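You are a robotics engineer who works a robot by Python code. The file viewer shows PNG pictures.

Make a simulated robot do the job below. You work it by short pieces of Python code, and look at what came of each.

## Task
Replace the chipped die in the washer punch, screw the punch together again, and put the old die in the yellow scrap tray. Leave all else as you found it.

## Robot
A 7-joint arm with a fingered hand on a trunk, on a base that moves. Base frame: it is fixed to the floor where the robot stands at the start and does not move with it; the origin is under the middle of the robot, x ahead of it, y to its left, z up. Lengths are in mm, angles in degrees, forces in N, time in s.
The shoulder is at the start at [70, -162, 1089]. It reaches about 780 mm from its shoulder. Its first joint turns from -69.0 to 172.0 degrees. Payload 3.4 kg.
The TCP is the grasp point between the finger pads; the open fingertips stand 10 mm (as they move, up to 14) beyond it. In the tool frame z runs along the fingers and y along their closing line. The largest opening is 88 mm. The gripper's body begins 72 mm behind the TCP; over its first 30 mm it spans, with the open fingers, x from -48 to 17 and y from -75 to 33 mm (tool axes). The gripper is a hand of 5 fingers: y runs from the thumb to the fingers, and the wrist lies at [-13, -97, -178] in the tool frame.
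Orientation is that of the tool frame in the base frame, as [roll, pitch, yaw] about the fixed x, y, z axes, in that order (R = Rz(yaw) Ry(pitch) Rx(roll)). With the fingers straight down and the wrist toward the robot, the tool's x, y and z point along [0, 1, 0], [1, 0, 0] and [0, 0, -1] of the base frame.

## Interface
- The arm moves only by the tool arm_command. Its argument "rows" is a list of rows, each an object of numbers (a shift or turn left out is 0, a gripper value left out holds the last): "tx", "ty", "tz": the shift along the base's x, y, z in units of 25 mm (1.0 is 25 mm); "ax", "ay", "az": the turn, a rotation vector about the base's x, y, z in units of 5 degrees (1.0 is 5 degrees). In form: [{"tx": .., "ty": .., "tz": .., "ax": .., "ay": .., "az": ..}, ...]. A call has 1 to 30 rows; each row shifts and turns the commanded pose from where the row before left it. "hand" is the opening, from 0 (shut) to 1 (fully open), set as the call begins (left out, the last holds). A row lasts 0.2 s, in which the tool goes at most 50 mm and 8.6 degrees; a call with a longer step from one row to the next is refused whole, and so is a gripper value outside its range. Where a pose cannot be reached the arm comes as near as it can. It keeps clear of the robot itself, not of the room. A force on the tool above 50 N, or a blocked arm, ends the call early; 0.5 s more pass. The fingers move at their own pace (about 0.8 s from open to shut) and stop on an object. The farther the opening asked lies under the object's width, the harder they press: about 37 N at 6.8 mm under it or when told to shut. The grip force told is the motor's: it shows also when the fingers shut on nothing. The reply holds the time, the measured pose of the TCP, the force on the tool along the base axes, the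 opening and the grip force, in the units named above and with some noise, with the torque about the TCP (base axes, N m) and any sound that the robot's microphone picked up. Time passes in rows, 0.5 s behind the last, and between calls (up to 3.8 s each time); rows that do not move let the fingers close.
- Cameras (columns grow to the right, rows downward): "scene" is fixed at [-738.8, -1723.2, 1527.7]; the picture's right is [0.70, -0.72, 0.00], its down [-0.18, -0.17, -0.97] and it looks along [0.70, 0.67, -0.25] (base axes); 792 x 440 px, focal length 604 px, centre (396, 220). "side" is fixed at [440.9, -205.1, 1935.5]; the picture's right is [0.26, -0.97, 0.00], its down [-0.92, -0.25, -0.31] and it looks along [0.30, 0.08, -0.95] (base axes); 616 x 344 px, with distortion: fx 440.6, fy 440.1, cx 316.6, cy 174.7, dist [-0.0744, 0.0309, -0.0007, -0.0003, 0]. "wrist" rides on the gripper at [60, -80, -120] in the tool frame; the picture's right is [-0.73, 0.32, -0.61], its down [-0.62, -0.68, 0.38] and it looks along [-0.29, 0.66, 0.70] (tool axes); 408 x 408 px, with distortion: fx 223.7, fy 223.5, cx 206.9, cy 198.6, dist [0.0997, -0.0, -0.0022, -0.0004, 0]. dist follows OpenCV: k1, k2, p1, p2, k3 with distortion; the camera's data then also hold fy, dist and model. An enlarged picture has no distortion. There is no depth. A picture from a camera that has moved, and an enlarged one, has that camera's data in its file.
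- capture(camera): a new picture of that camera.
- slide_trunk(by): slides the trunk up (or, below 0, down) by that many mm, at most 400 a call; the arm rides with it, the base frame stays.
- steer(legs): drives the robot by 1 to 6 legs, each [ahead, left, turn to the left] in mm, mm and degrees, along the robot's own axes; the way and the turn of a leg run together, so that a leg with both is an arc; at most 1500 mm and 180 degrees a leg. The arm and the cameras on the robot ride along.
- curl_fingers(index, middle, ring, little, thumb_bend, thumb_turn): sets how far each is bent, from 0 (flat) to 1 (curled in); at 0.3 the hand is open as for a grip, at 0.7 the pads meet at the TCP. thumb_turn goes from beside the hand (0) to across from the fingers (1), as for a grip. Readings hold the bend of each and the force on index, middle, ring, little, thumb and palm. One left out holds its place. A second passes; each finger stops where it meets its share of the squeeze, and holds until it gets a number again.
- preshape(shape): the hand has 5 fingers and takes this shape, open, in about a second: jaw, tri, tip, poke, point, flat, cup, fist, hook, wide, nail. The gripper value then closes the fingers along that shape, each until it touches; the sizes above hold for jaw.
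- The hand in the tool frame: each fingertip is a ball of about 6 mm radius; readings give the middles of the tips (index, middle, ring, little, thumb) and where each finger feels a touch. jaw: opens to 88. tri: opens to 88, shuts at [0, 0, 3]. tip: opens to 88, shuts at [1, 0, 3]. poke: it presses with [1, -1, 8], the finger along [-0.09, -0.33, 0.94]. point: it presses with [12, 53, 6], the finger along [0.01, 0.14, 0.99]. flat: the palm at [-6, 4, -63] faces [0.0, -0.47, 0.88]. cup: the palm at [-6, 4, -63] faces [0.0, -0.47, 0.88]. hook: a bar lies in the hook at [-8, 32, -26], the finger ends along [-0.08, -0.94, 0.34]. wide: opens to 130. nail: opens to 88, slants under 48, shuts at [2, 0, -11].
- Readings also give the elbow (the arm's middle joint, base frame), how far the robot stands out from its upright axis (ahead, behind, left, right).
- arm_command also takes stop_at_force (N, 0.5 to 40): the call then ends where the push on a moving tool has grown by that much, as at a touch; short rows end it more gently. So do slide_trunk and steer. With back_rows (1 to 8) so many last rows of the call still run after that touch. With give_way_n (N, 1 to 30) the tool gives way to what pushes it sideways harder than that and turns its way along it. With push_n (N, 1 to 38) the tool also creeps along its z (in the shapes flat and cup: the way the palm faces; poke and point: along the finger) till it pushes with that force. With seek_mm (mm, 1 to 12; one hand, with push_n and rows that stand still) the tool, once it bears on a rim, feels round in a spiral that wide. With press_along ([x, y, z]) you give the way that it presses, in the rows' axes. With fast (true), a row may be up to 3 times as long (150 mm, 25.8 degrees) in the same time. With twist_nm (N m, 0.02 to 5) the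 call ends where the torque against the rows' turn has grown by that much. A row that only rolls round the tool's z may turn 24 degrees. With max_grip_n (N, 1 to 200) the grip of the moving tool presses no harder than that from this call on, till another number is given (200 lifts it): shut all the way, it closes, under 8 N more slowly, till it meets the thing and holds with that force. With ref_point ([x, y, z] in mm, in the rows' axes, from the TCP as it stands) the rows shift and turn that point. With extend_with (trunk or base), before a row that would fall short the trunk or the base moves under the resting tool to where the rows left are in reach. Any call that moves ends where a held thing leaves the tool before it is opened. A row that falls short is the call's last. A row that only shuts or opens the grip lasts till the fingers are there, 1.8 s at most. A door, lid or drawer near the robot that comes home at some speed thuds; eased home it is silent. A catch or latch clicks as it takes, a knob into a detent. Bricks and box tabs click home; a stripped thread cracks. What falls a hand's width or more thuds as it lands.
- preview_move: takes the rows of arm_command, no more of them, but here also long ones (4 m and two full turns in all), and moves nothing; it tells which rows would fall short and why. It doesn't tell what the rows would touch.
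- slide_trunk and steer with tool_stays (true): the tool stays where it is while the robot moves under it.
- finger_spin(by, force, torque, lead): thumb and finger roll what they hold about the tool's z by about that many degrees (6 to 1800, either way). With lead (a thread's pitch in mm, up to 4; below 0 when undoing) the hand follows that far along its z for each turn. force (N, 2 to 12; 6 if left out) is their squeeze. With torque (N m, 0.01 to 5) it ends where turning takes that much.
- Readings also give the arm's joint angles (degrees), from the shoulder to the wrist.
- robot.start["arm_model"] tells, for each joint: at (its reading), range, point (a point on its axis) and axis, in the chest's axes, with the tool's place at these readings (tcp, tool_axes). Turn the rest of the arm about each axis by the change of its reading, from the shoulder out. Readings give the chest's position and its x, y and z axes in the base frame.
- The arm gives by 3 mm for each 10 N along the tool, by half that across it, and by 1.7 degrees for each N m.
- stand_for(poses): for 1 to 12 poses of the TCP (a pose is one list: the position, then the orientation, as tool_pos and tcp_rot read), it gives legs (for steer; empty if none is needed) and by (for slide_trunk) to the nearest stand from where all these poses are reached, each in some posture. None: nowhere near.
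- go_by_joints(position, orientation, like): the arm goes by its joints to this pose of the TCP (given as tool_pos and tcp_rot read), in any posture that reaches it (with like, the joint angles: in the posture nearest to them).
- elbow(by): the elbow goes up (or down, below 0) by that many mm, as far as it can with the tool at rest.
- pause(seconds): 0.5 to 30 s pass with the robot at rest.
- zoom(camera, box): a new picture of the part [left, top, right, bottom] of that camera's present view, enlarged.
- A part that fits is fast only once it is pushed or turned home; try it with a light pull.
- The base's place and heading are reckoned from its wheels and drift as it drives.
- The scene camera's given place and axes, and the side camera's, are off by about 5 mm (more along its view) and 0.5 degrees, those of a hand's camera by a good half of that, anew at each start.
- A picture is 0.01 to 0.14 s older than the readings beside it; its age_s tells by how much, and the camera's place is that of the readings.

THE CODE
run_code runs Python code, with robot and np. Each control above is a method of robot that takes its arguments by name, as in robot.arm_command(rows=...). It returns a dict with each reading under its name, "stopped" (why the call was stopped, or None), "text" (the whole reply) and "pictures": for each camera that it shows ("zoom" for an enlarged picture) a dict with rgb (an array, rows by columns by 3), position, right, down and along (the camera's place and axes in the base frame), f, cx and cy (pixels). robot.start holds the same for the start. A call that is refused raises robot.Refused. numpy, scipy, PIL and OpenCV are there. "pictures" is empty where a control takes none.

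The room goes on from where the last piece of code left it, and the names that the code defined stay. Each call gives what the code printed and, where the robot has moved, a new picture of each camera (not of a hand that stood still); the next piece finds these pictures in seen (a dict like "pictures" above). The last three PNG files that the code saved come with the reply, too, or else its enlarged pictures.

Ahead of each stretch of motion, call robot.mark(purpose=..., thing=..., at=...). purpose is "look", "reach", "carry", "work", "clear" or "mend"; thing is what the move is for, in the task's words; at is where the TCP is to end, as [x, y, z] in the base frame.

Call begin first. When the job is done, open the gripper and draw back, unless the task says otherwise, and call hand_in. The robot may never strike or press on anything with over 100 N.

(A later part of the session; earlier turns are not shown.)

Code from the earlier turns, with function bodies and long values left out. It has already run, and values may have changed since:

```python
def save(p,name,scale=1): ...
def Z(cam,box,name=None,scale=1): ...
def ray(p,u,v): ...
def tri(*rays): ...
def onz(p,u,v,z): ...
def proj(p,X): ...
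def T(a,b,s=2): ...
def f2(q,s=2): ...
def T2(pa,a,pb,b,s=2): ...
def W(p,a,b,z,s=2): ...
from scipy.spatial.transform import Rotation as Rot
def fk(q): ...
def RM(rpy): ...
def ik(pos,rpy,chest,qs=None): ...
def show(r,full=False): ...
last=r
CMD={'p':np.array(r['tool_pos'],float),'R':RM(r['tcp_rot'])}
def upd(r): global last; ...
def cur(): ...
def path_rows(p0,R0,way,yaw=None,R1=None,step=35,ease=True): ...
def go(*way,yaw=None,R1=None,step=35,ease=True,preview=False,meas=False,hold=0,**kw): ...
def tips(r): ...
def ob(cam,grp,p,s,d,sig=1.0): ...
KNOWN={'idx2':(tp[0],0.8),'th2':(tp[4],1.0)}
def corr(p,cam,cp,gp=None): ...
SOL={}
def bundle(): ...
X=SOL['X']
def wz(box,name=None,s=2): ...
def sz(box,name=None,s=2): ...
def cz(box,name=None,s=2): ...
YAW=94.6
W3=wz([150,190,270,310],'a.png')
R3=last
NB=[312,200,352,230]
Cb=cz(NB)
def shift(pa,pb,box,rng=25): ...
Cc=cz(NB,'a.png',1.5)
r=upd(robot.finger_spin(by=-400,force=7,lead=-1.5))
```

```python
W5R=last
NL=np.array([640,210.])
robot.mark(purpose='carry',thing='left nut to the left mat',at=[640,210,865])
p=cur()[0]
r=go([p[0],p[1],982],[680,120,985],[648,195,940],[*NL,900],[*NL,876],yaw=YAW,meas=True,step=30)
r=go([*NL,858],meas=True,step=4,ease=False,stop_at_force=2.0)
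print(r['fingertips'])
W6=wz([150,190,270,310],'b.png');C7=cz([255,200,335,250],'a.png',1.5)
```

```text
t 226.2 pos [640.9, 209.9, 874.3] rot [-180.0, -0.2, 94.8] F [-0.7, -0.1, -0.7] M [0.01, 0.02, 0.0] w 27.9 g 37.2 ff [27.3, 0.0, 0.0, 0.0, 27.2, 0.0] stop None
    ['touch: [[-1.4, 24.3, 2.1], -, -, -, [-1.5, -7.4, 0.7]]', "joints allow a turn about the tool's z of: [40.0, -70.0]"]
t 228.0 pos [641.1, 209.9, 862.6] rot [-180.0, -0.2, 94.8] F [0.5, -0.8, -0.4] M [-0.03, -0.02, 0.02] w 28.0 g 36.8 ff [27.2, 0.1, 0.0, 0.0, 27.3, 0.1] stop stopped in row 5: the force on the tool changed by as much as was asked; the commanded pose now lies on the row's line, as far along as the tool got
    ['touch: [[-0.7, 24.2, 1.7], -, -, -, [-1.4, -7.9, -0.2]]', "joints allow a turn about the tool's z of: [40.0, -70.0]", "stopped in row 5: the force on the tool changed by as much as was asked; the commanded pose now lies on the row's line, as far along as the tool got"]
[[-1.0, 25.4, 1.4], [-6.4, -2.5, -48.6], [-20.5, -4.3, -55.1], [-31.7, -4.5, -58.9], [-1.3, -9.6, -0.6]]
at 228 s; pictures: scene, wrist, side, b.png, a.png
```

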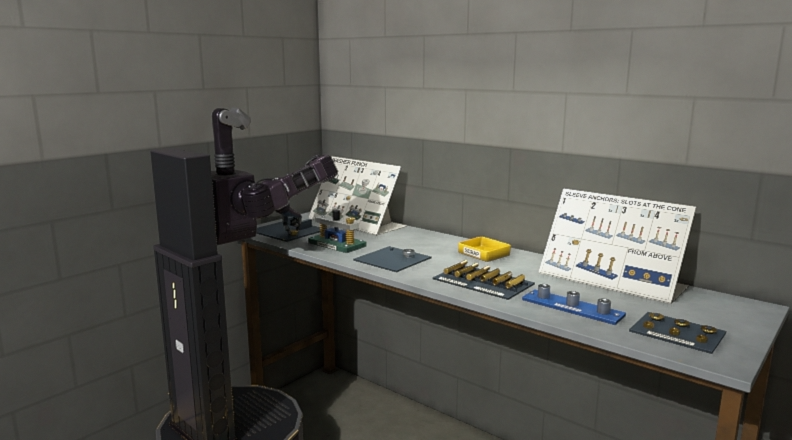

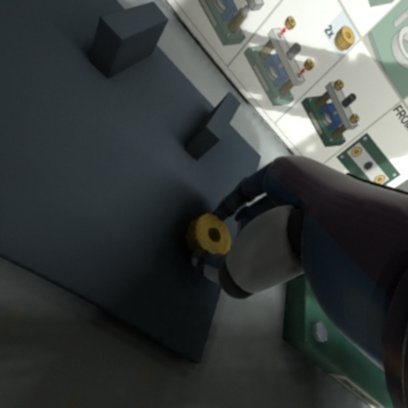

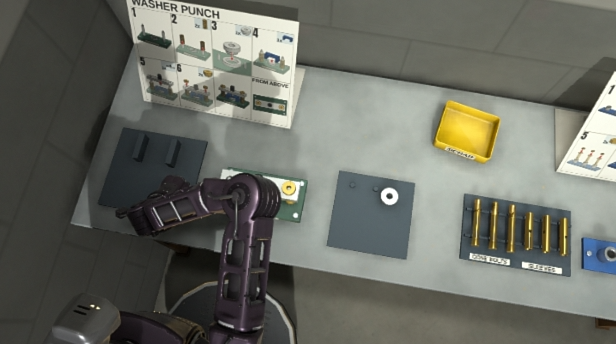

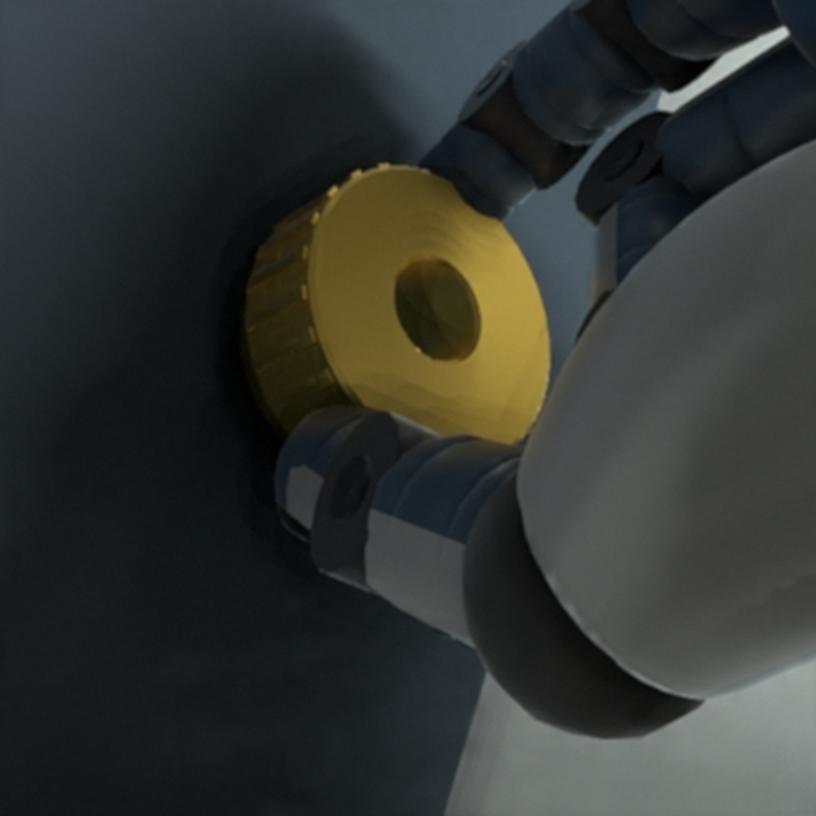

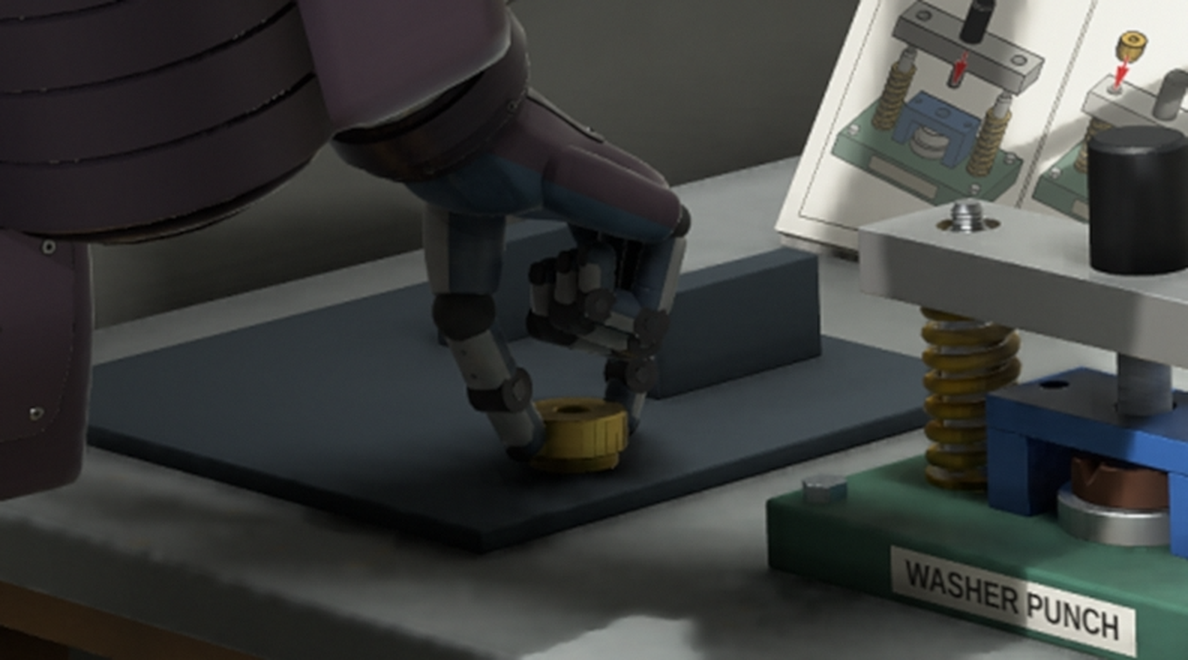

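```python
def go(*way,yaw=None,R1=None,step=35,ease=True,preview=False,meas=True,hold=0,pre=0,quiet=False,**kw):
    p0,R0=cur() if meas else (CMD['p'],CMD['R'])
    rows,p1,R1=path_rows(p0,R0,way,yaw,R1,step,ease)
    rows=[{'tx':0.0}]*pre+rows+[{'tx':0.0}]*hold
    if preview:
        print(robot.preview_move(rows=rows)['text']);return
    r=upd(robot.arm_command(rows=rows,**kw))
    CMD['p'],CMD['R']=p1,R1
    if not quiet: show(r)
    return r
robot.mark(purpose='clear',thing='left nut',at=[641,210,905])
p=cur()[0]
r=go([p[0]+3,p[1],905],pre=3,hand=0.66,step=20,max_grip_n=8)
WL=wz([110,180,230,300],'a.png');WLR=last
robot.mark(purpose='reach',thing='right nut of the washer punch',at=[708,-72,954])
r=go([655,185,985],[685,80,1020],[705,-50,1020],[708,-72.5,1000],[708,-72.5,980],yaw=YAW,step=40,hand=0.56)
W7=wz([130,190,270,330],'b.png');W7R=last
print((proj(W7,X['nutR'])+.5)*2-.5)
SL=sz([150,175,215,220],'c.png')
```

```text
t 230.6 pos [642.7, 208.5, 902.7] rot [-180.0, -0.2, 94.8] F [1.2, -0.1, 0.1] M [0.01, 0.0, 0.02] w 56.8 g 0.1 ff [0.0, 0.1, 0.0, 0.1, 0.0, 0.0] stop None
    ["joints allow a turn about the tool's z of: [40.0, -70.0]"]
t 234.0 pos [709.8, -71.6, 981.3] rot [-179.9, 0.3, 94.4] F [-0.1, 0.6, -0.6] M [0.0, 0.03, -0.01] w 51.1 g 0.1 ff [0.0, 0.0, 0.0, 0.0, 0.1, 0.1] stop None
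    ["joints allow a turn about the tool's z of: [90.0, -40.0]"]
[320.3 402.2]
at 234 s; pictures: scene, wrist, side, a.png, b.png, c.png
```

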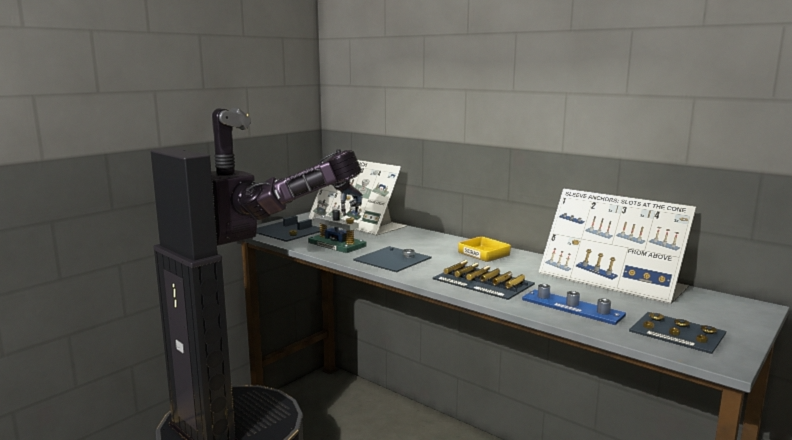

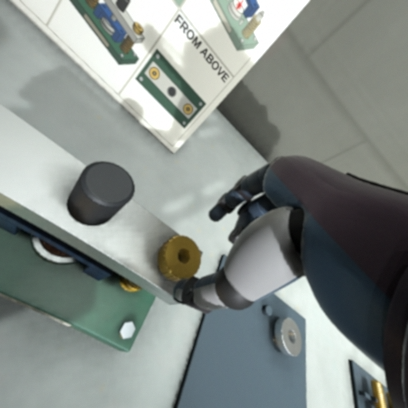

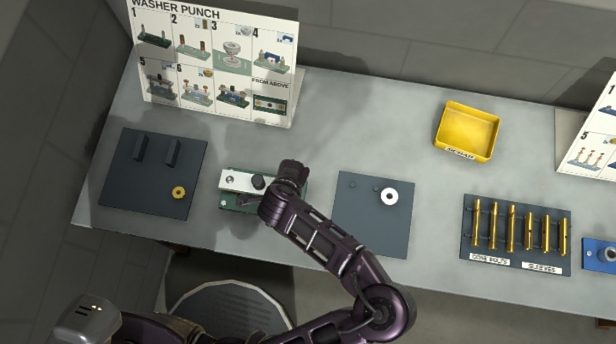

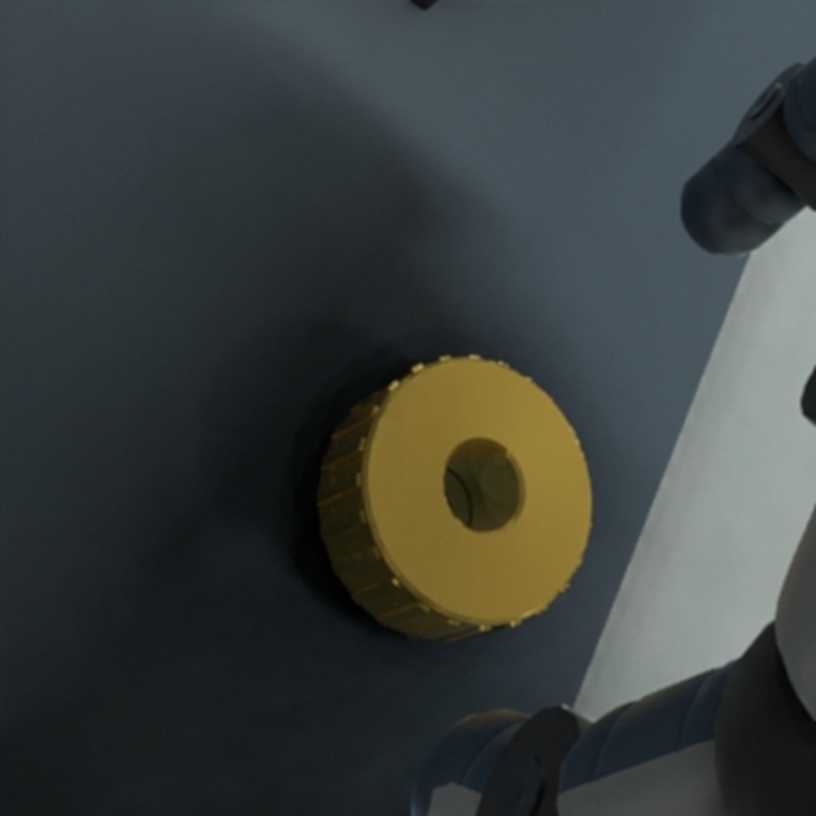

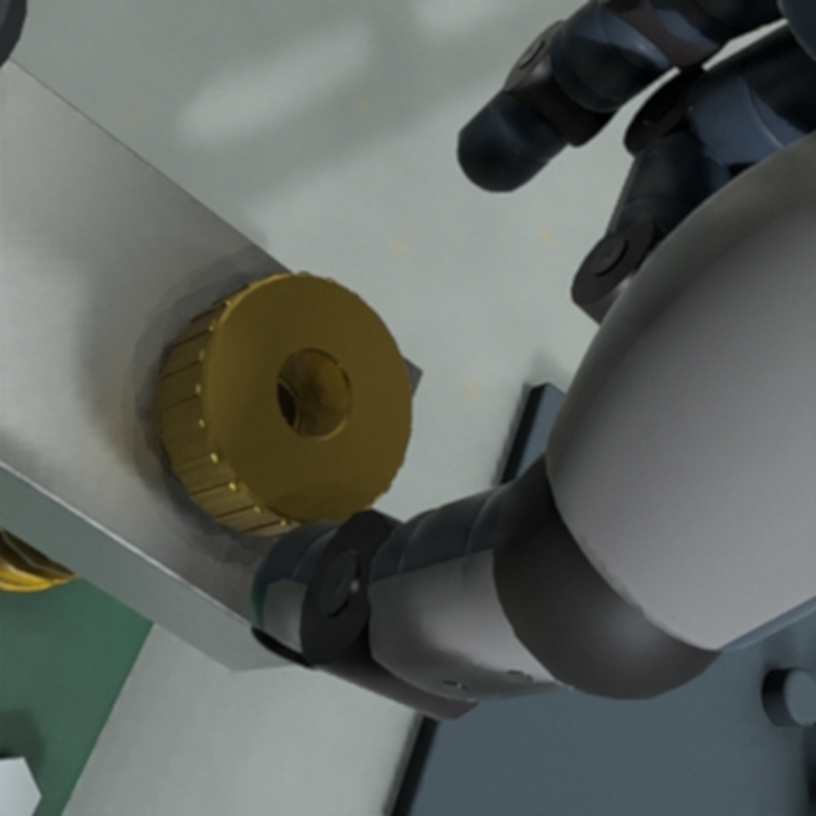

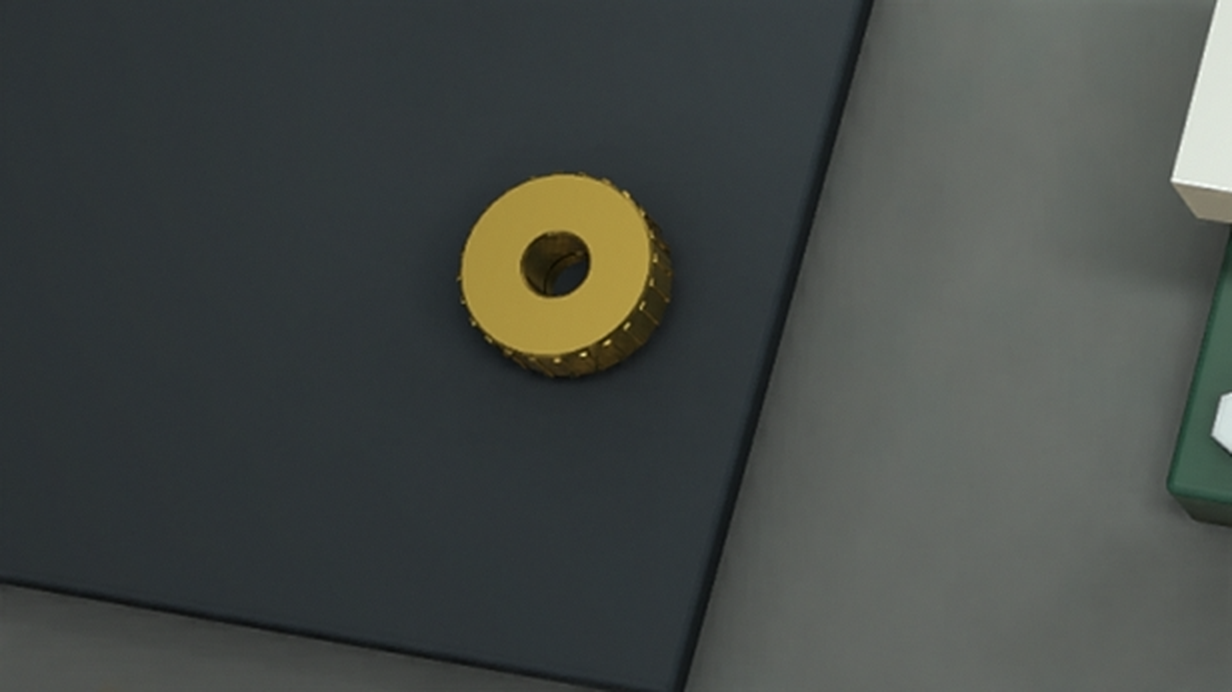

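```python
def uncorr(p,cp):
    A2=np.array([p['right'],p['down'],p['along']]).T
    A=A2@Rot.from_rotvec(np.radians(cp[3:])).as_matrix().T
    q=dict(p);q['position']=np.array(p['position'])-A@cp[:3];q['right'],q['down'],q['along']=A.T;return q
cpw,cps,cpc=SOL['cp']['wrist'].copy(),SOL['cp']['side'].copy(),SOL['cp']['scene'].copy()
ob('wrist','w3',uncorr(W3,cpw),2,{'nutL':(404,384),'plateBLtop':(228,142),'plateFLtop':(35,492),'idx3':(444,180)},1.5)
KNOWN['idx3']=(tips(R3)[0],0.8)
ob('wrist','w7',uncorr(W7,cpw),2,{'nutR':(314,393),'plateBRtop':(423,374),'idx7':(500,150)},1.5)
KNOWN['idx7']=(tips(W7R)[0],0.8)
ob('wrist','wl',uncorr(WL,cpw),2,{'nutLm':(484,484)},1.5);ob('side','s',uncorr(SL,cps),2,{'nutLm':(555,263)})
def wz(box,name=None,s=2):
    p=Z('wrist',box,name,s);q=corr(p,'wrist',SOL['cp']['wrist']);q['raw']=p;q['r']=last;return q
def sz(box,name=None,s=2):
    p=Z('side',box,name,s);q=corr(p,'side',SOL['cp']['side']);q['raw']=p;q['r']=last;return q
def cz(box,name=None,s=2):
    p=Z('scene',box,name,s);q=corr(p,'scene',SOL['cp']['scene']);q['raw']=p;q['r']=last;return q
W7a=wz([20,140,180,360],'a.png',2)
W7b=wz([240,285,330,375],'b.png',2)
```

```text
at 234 s; pictures: a.png, b.png
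```

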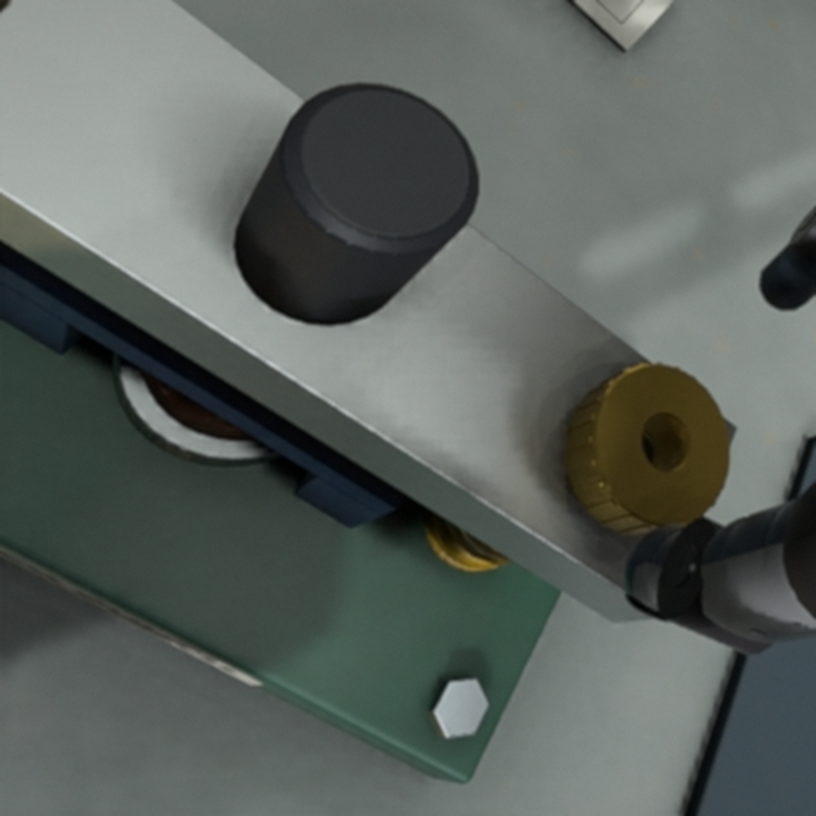

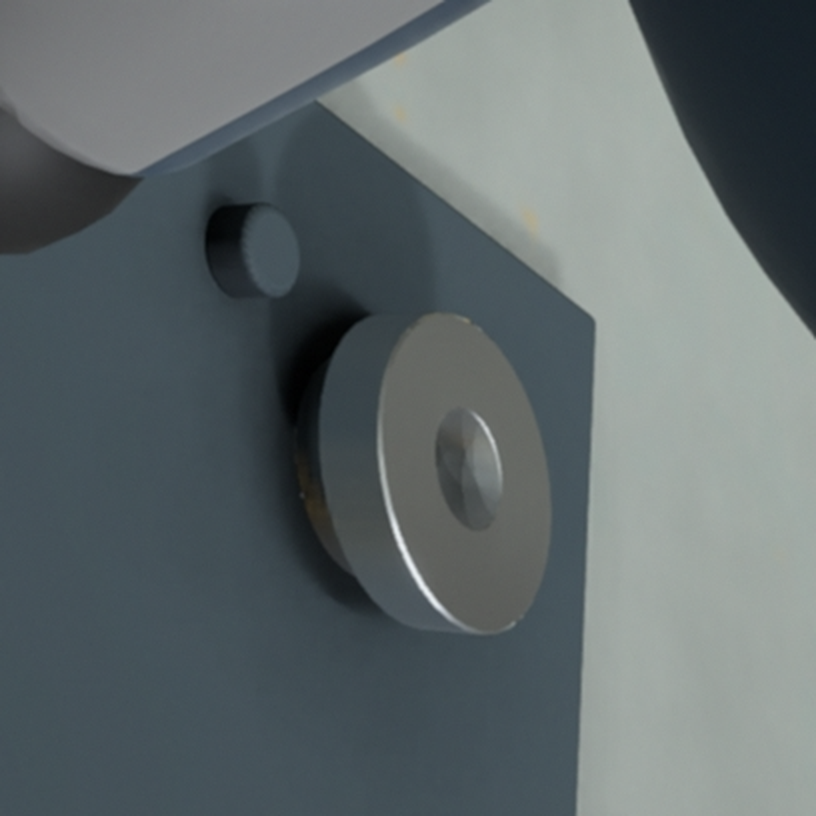

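```python
ob('wrist','w7',W7a['raw'],2,{'knob':(386,163),'boltFR':(461,708),'nutR':(666,441),'blueFRbot':(351,526)})
ob('wrist','w7',W7b['raw'],2,{'peg2':(272,250),'die':(469,468),'matBR':(595,321)},1.5)
bundle();X=SOL['X']
```

```text
wrist w1 r1FR [ 2.2 -0.1]
cost 17.50795432786085
{'side': [1.92, -0.56, 4.68, -0.08, 0.17, 0.26], 'scene': [-0.31, -1.2, 7.68, -0.54, -0.18, -0.0], 'wrist': [-2.1, -3.06, -0.87, 0.15, -0.04, -0.14]}
{'w0': [0.31, -1.22, -0.01, -0.04, -0.01, 0.12], 'w1': [-0.0, -0.01, -0.07, 0.04, 0.01, 0.01], 'w2': [0.02, 0.34, 0.06, 0.03, -0.06, -0.04], 'w3': [0.25, 0.09, 0.03, 0.01, -0.04, 0.04], 'w7': [-0.17, -0.27, 0.01, -0.04, 0.07, 0.03], 'wl': [-0.07, -0.04, -0.03, -0.01, 0.02, -0.01]}
blueFLbot [678.1  43.8 862.6] [1.  0.9 1.2]
blueFRbot [686.2 -47.3 862.7] [1.  0.8 1.2]
boltBL [736.   94.7 866.7] [1.  0.7 1.1]
boltBR [750.7 -88.4 866.7] [1.1 0.9 1.1]
boltFL [652.3  87.7 866.7] [0.9 0.7 1.1]
boltFR [667.4 -95.1 866.7] [1.  0.8 1.1]
die [ 773.8 -309.7  870.3] [1.3 1.3 1.2]
idx2 [ 723.8   69.7 1019.2] [0.7 0.6 0.7]
idx3 [725.6  74.2 949.6] [0.7 0.6 0.7]
idx7 [740.8 -69.5 978.2] [0.7 0.6 0.7]
knob [701.8  -0.3 976.7] [0.9 0.7 1. ]
matBL [ 814.9 -171.7  847.4] [1.3 1.1 1.2]
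matBR [ 831.3 -369.1  847.5] [1.5 1.6 1.3]
nutL [695.7  71.1 957.1] [0.9 0.6 0.9]
nutLm [649.2 208.2 864. ] [1.  0.8 1.5]
nutR [707.5 -71.7 957.2] [0.9 0.7 0.9]
peg1 [ 783.9 -213.3  856.1] [1.2 1.1 1.2]
peg2 [ 788.8 -273.   856.1] [1.3 1.3 1.2]
plateBLtop [716.2  95.4 939.8] [0.9 0.6 0.9]
plateBRtop [731.6 -92.7 939.8] [1.  0.8 0.9]
plateFLbot [670.8  91.9 921.6] [1.  0.7 1.2]
plateFLtop [671.3  91.4 939.9] [0.9 0.6 0.9]
plateFRbot [686.6 -95.9 920.9] [1.  0.9 1.1]
plateFRtop [686.8 -96.5 939.8] [1.  0.8 0.9]
r1BR [773.  343.5 881.2] [1.2 1.1 1.1]
r1FL [703.2 352.3 881.2] [1.2 1.1 1.1]
r1FR [704.9 337.6 881.1] [1.1 1.1 1.1]
r2BR [780.4 253.7 881.2] [1.1 0.9 1.1]
r2FL [710.5 262.9 881.1] [1.1 0.9 1.1]
r2FR [712.2 248.  881.1] [1.1 0.9 1.1]
r2FRb [711.9 247.8 848.8] [1.1 0.9 1.2]
tBL [1070.6 -409.6  879.4] [3.2 2.5 1.7]
tBR [1056.3 -551.2  879.4] [3.3 2.7 1.7]
tFL [ 949.1 -397.1  879.4] [2.8 2.5 1.7]
tFR [ 934.1 -538.5  879.4] [2.9 2.6 1.7]
th2 [ 656.9   64.  1019. ] [1.  0.9 0.8]
at 234 s; pictures: none, as the robot has not moved
```

```python
r=go([707.8,-71.7,970],[707.8,-71.7,953.5],yaw=78,step=15)
NBR=[330,205,370,235]
Cr0=cz(NBR)
robot.mark(purpose='work',thing='right nut of the washer punch',at=[708,-72,962])
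r=upd(robot.finger_spin(by=-1800,force=8,lead=-1.5));show(r);print(r['fingertips'])
Cr1=cz(NBR,'a.png',1.5)
W8=wz([150,190,270,310],'b.png')
```

```text
t 235.8 pos [707.5, -71.6, 952.4] rot [-179.8, 0.0, 78.2] F [0.3, 0.5, 0.3] M [-0.02, -0.02, 0.0] w 51.1 g 0.1 ff [0.0, 0.0, 0.0, 0.0, 0.1, 0.1] stop None
    ["joints allow a turn about the tool's z of: [80.0, -50.0]"]
t 301.8 pos [708.9, -71.0, 953.9] rot [179.9, 0.2, 107.7] F [-0.4, -0.5, -0.9] M [0.02, -0.02, 0.01] w 37.0 g 0.1 ff [0.1, 0.0, 0.1, 0.0, 0.1, 0.0] stop None
    ['mean force: [0.0, 0.44, 0.09]', 'fingers rolled: -390.0', 'strokes: 7']
[[-0.3, 24.3, 3.3], [-6.0, -3.1, -40.3], [-20.7, -6.3, -46.8], [-31.2, -7.0, -53.0], [0.4, -25.5, 3.1]]
at 302 s; pictures: scene, wrist, side, a.png, b.png
```

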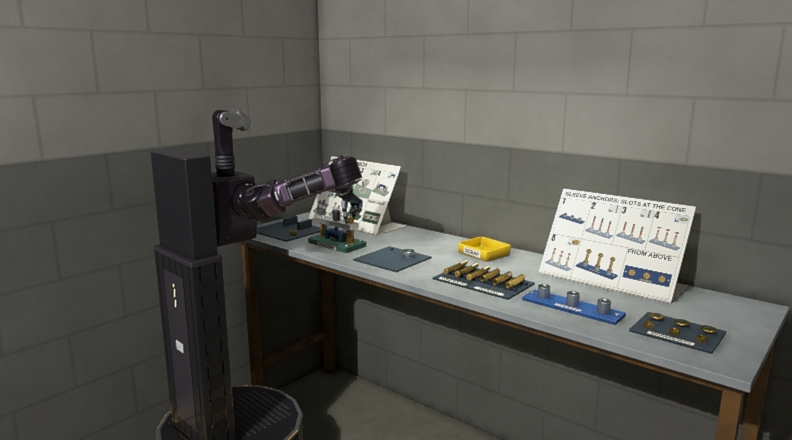

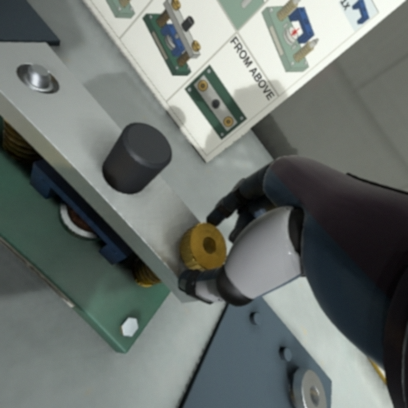

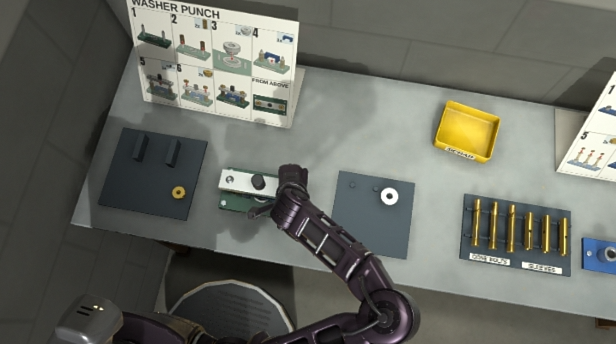

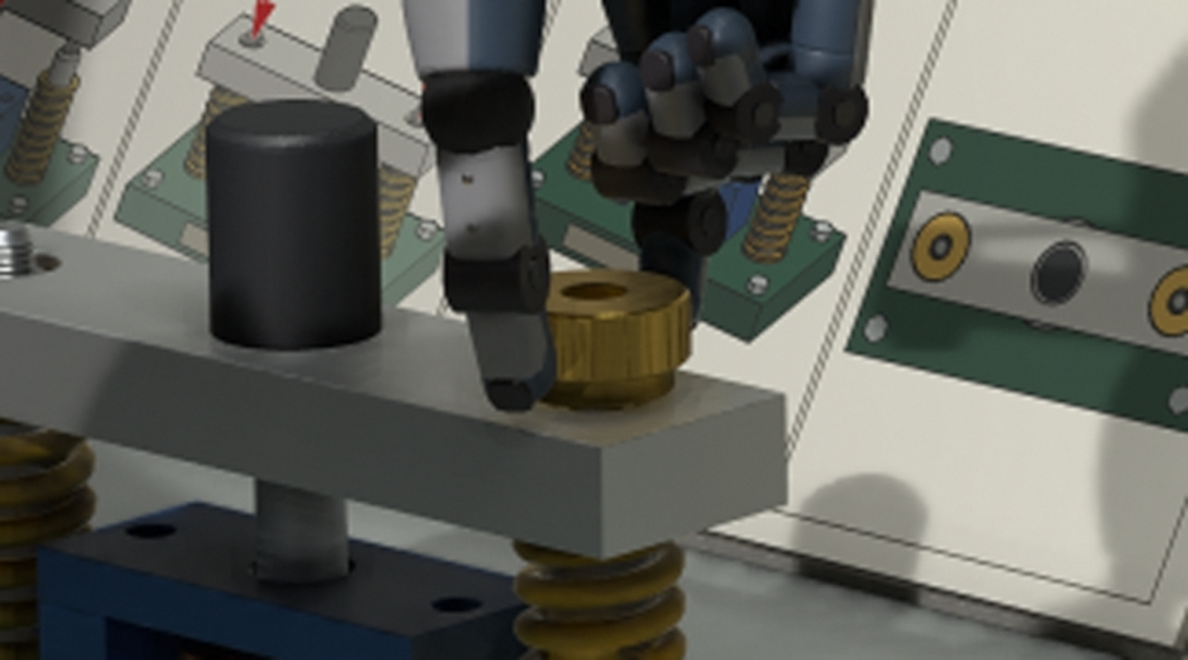

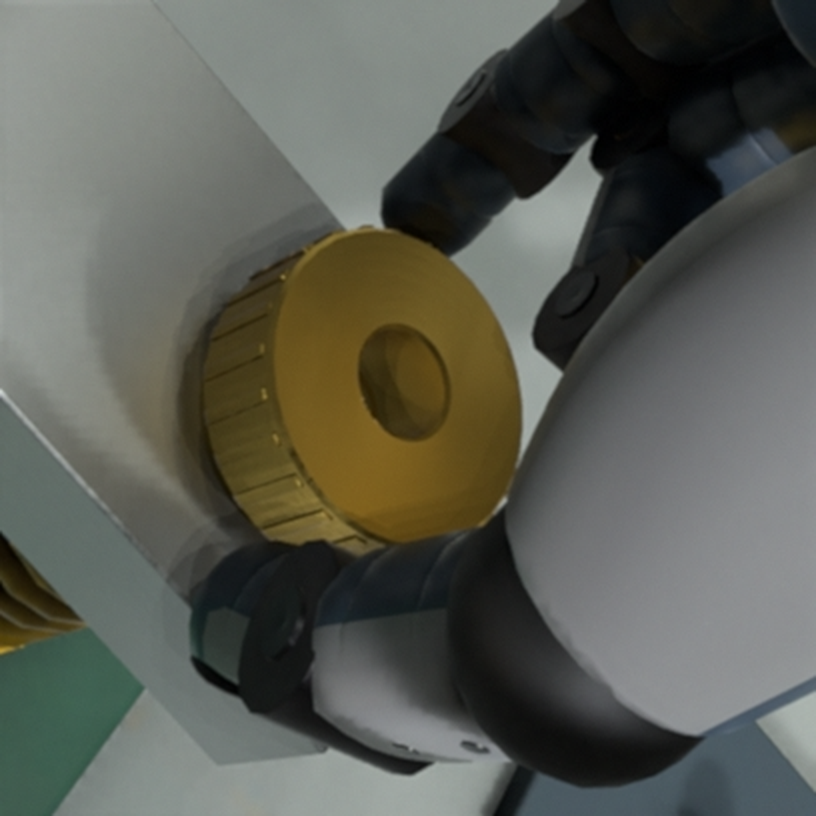

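```python
for i in range(3):
    r=upd(robot.finger_spin(by=-1800,force=7,lead=-1.5));show(r);print(r['fingertips'],r['joint angles'])
    if r['stopped']: break
Cr2=cz(NBR,'a.png',1.5)
W8=wz([150,190,270,310],'b.png')
```

```text
t 373.3 pos [706.6, -71.9, 956.7] rot [-179.4, 0.1, 107.9] F [0.6, 0.7, -0.1] M [0.02, -0.02, 0.01] w 29.7 g 0.0 ff [0.1, 0.0, 0.0, 0.0, 0.0, 0.0] stop None
    ['mean force: [-0.08, 0.44, 0.02]', 'fingers rolled: -420.0', 'strokes: 7']
[[-0.1, 22.0, 4.6], [-6.0, -3.1, -40.3], [-21.1, -4.7, -46.6], [-31.2, -7.0, -53.0], [-0.1, -23.2, 3.5]] [129.2, 56.0, -126.8, 125.7, -105.5, 52.1, -122.9]
t 445.1 pos [707.1, -72.1, 957.8] rot [-179.4, -0.3, 107.6] F [0.4, -0.4, 0.3] M [0.02, 0.01, 0.01] w 35.4 g 0.0 ff [0.0, 0.1, 0.1, 0.1, 0.1, 0.0] stop None
    ['mean force: [0.38, -0.23, 0.16]', 'fingers rolled: -420.0', 'strokes: 7']
[[-0.4, 23.7, 3.6], [-7.8, -4.0, -39.9], [-20.8, -5.1, -46.7], [-30.3, -6.8, -52.2], [0.0, -24.9, 1.8]] [129.9, 56.0, -126.8, 125.6, -104.5, 52.1, -123.1]
t 505.5 pos [708.0, -71.3, 964.4] rot [-179.7, 0.3, 107.2] F [0.2, 0.5, -0.9] M [0.02, 0.01, 0.02] w 27.2 g 7.1 ff [6.5, 0.0, 0.1, 0.1, 6.4, 0.0] stop it has come off its thread and is still held
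    ['touch: [[0.6, 14.8, 2.6], -, -, -, [0.9, -16.0, 1.6]]', 'fingers rolled: -360.0', 'strokes: 6', 'stopped: it has come off its thread and is still held']
[[0.6, 18.9, 3.0], [-7.4, -1.8, -49.2], [-21.1, -3.8, -54.6], [-30.9, -5.0, -58.5], [-0.2, -20.5, 1.5]] [128.8, 56.3, -124.5, 125.8, -104.9, 54.1, -122.7]
at 505 s; pictures: scene, wrist, side, a.png, b.png
```

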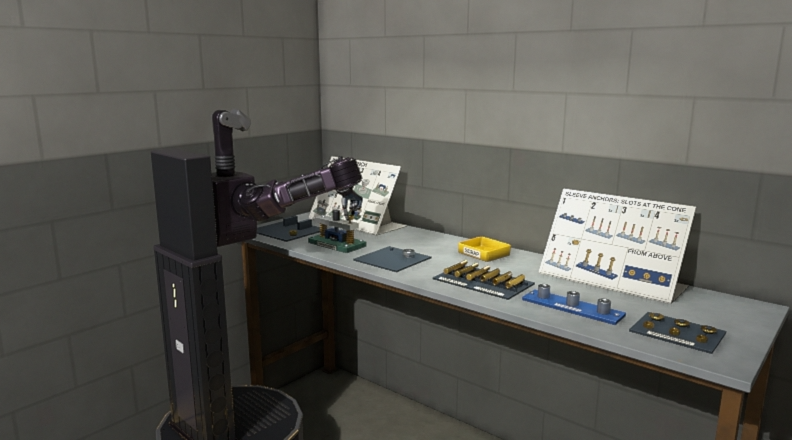

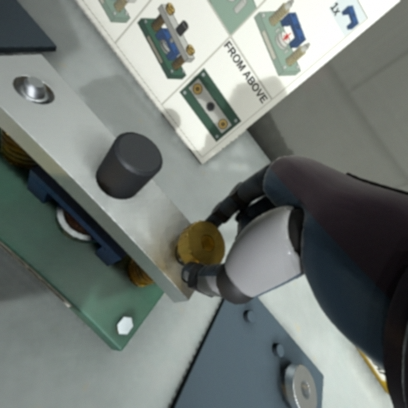

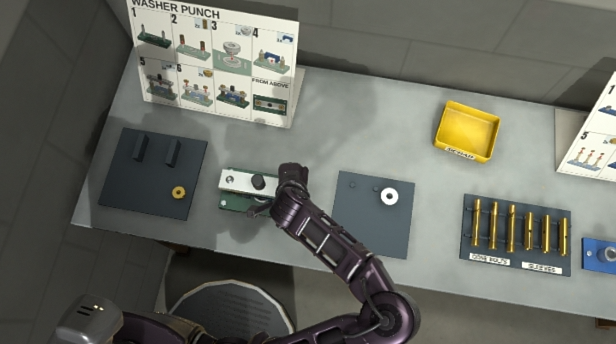

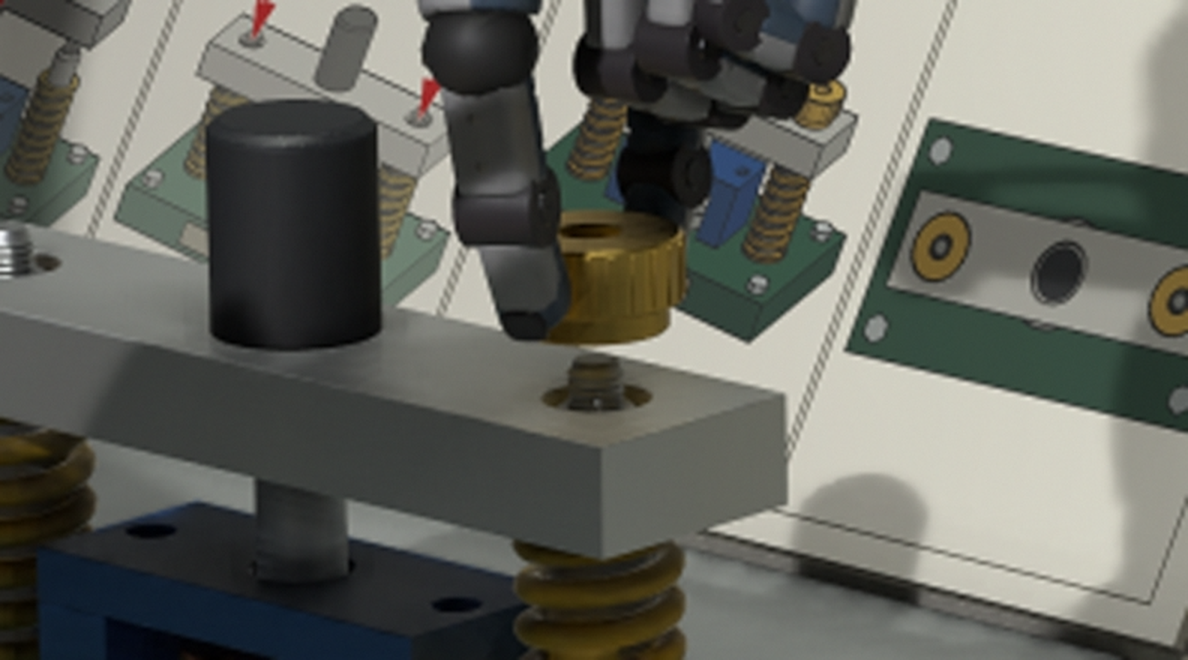

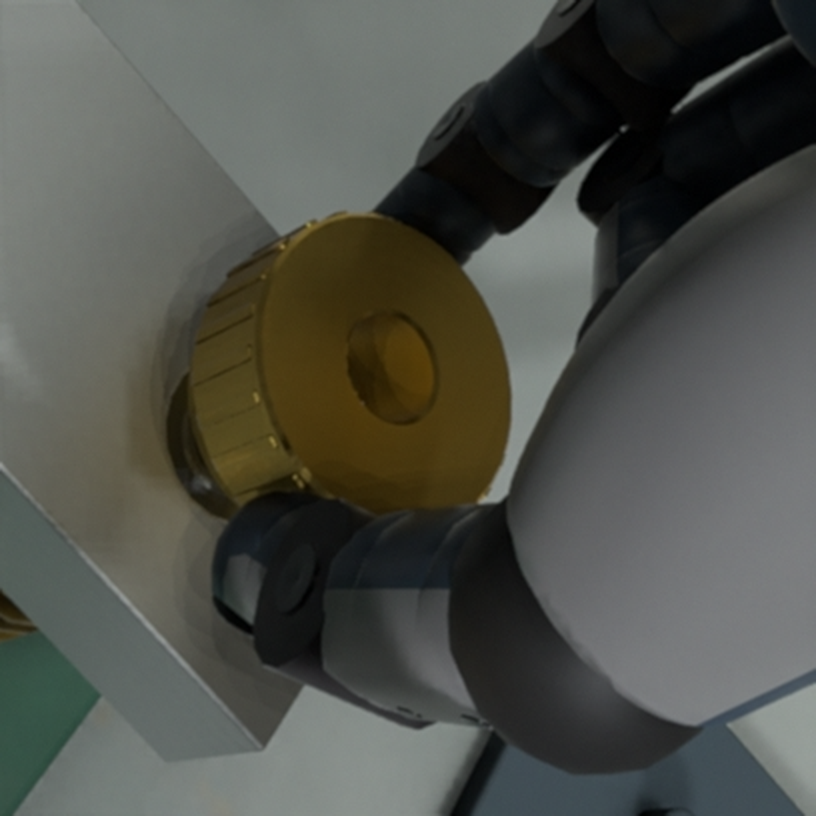

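```python
NR=np.array([725,-212.])
robot.mark(purpose='carry',thing='right nut to the right mat',at=[725,-212,862])
p=cur()[0]
way=([p[0],p[1],978],[714,-130,975],[723,-195,935],[*NR,900],[*NR,872])
rows=path_rows(*cur(),way,90,step=30)[0];t=robot.preview_move(rows=rows)['text'];print(t)
if t.startswith('every row'):
    r=go(*way,yaw=90,step=30,max_grip_n=8)
    r=go([*NR,855],step=4,ease=False,stop_at_force=2.0)
    print(r['fingertips'])
    W9=wz([150,190,270,310],'b.png');C8=cz([355,225,425,270],'a.png',1.5)
```

```text
every row is in reach
fingertips at the last pose, as now bent (base frame): [[744.0, -212.0, 869.0], [723.0, -220.0, 921.0], [721.0, -234.0, 927.0], [720.0, -244.0, 931.0], [705.0, -213.0, 870.0]]
t 507.9 pos [726.6, -211.2, 872.7] rot [-180.0, -0.1, 90.4] F [0.1, 0.6, -1.1] M [-0.03, 0.02, 0.01] w 25.6 g 8.2 ff [7.1, 0.0, 0.0, 0.1, 7.2, 0.1] stop None
    ['touch: [[0.1, 15.6, 3.6], -, -, -, [0.5, -16.7, 3.4]]', "joints allow a turn about the tool's z of: [90.0, -20.0]"]
t 509.5 pos [724.1, -212.6, 861.3] rot [-180.0, -0.1, 90.4] F [0.0, 0.3, -0.1] M [-0.05, -0.02, -0.01] w 26.3 g 8.0 ff [7.7, 0.0, 0.0, 0.1, 7.6, 0.0] stop stopped in row 5: the force on the tool changed by as much as was asked; the commanded pose now lies on the row's line, as far along as the tool got
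    ['touch: [[0.0, 14.3, 3.4], -, -, -, [-0.8, -15.8, 1.6]]', "joints allow a turn about the tool's z of: [90.0, -20.0]", "stopped in row 5: the force on the tool changed by as much as was asked; the commanded pose now lies on the row's line, as far along as the tool got"]
[[-0.5, 18.6, 3.1], [-7.4, -1.8, -49.2], [-21.1, -3.8, -54.6], [-31.0, -3.8, -58.2], [-1.1, -19.5, 1.8]]
at 509 s; pictures: scene, wrist, side, b.png, a.png
```

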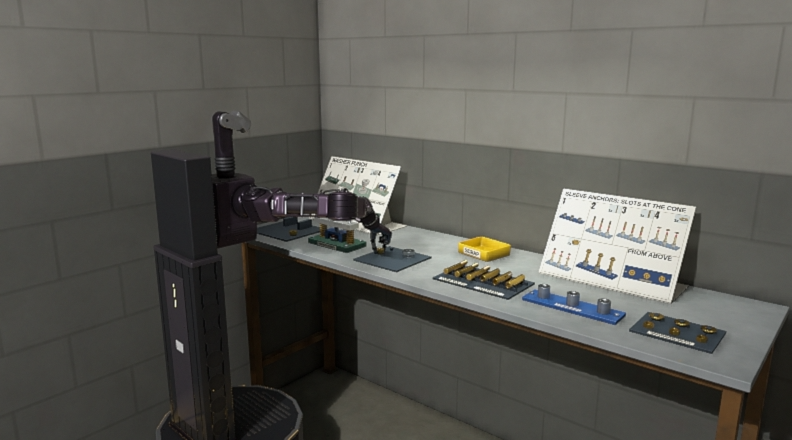

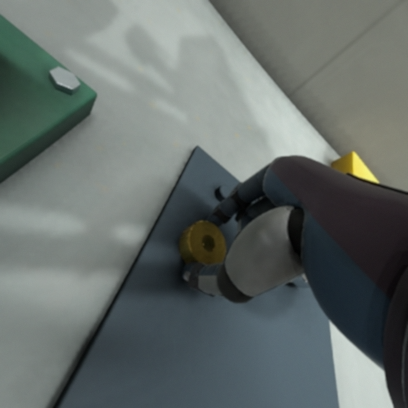

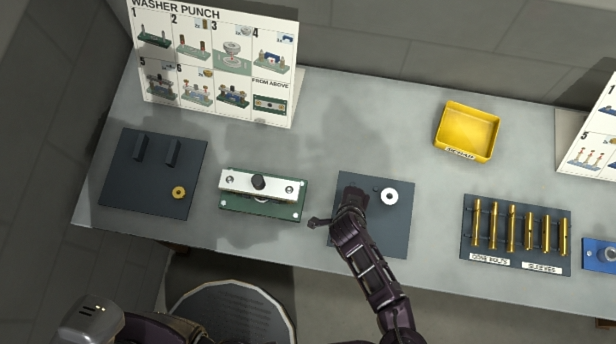

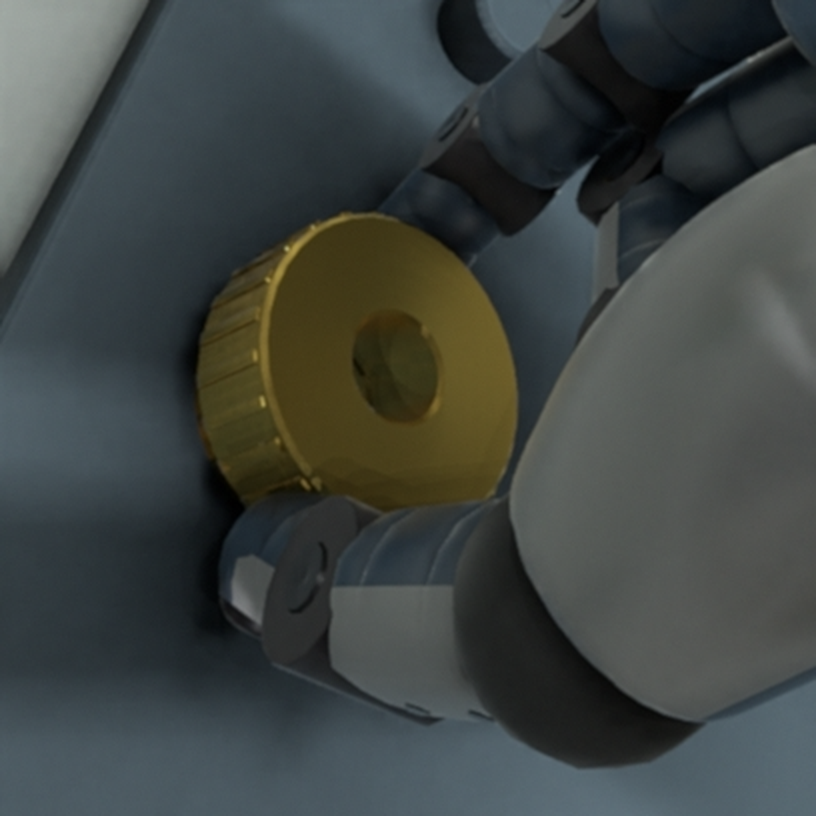

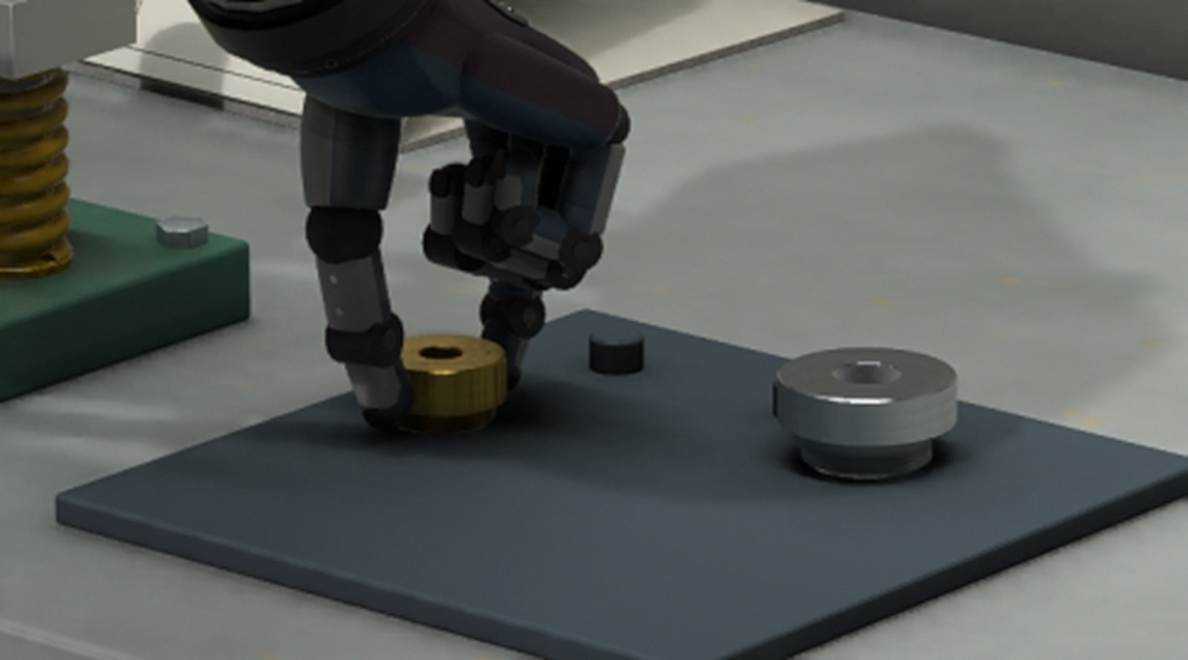

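```python
SP=sz([210,160,315,225],'a.png')
robot.mark(purpose='clear',thing='right nut',at=[724,-205,915])
p=cur()[0]
r=go([p[0],p[1],895],[722,-205,915],pre=3,hand=0.55,step=25)
WR=wz([100,180,240,320],'b.png')
robot.mark(purpose='reach',thing='top plate of the punch, by its knob',at=[702,0,962])
r=go([715,-170,985],[706,-80,1025],[702,-2,1025],yaw=YAW,step=40)
r=upd(robot.preshape(shape='tri'));show(r);print(r['fingertips'])
WK=wz([60,150,280,370],'c.png')
```

```text
t 511.9 pos [720.2, -206.7, 915.0] rot [179.9, -0.1, 90.4] F [0.1, 0.7, 0.4] M [0.0, 0.0, 0.01] w 48.3 g 0.0 ff [0.0, 0.0, 0.0, 0.0, 0.0, 0.0] stop None
    ["joints allow a turn about the tool's z of: [70.0, -20.0]"]
t 514.1 pos [703.1, -2.0, 1023.7] rot [179.9, 0.3, 94.2] F [0.6, 0.4, 0.2] M [0.03, -0.02, -0.01] w 48.3 g 0.1 ff [0.0, 0.0, 0.0, 0.1, 0.0, 0.0] stop None
    ["joints allow a turn about the tool's z of: [90.0, -50.0]"]
t 515.0 pos [702.8, -4.3, 1023.1] rot [179.8, 0.2, 94.3] F [0.0, 0.6, 0.1] M [0.0, -0.01, -0.05] w 80.8 g 0.0 ff [0.0, 0.0, 0.0, 0.1, 0.0, 0.0] stop None
[[6.7, 49.4, 2.2], [-7.0, 47.6, 3.9], [-21.4, -5.6, -46.1], [-30.0, -7.1, -52.2], [0.4, -51.0, 0.0]]
at 515 s; pictures: scene, wrist, side, a.png, b.png, c.png
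```

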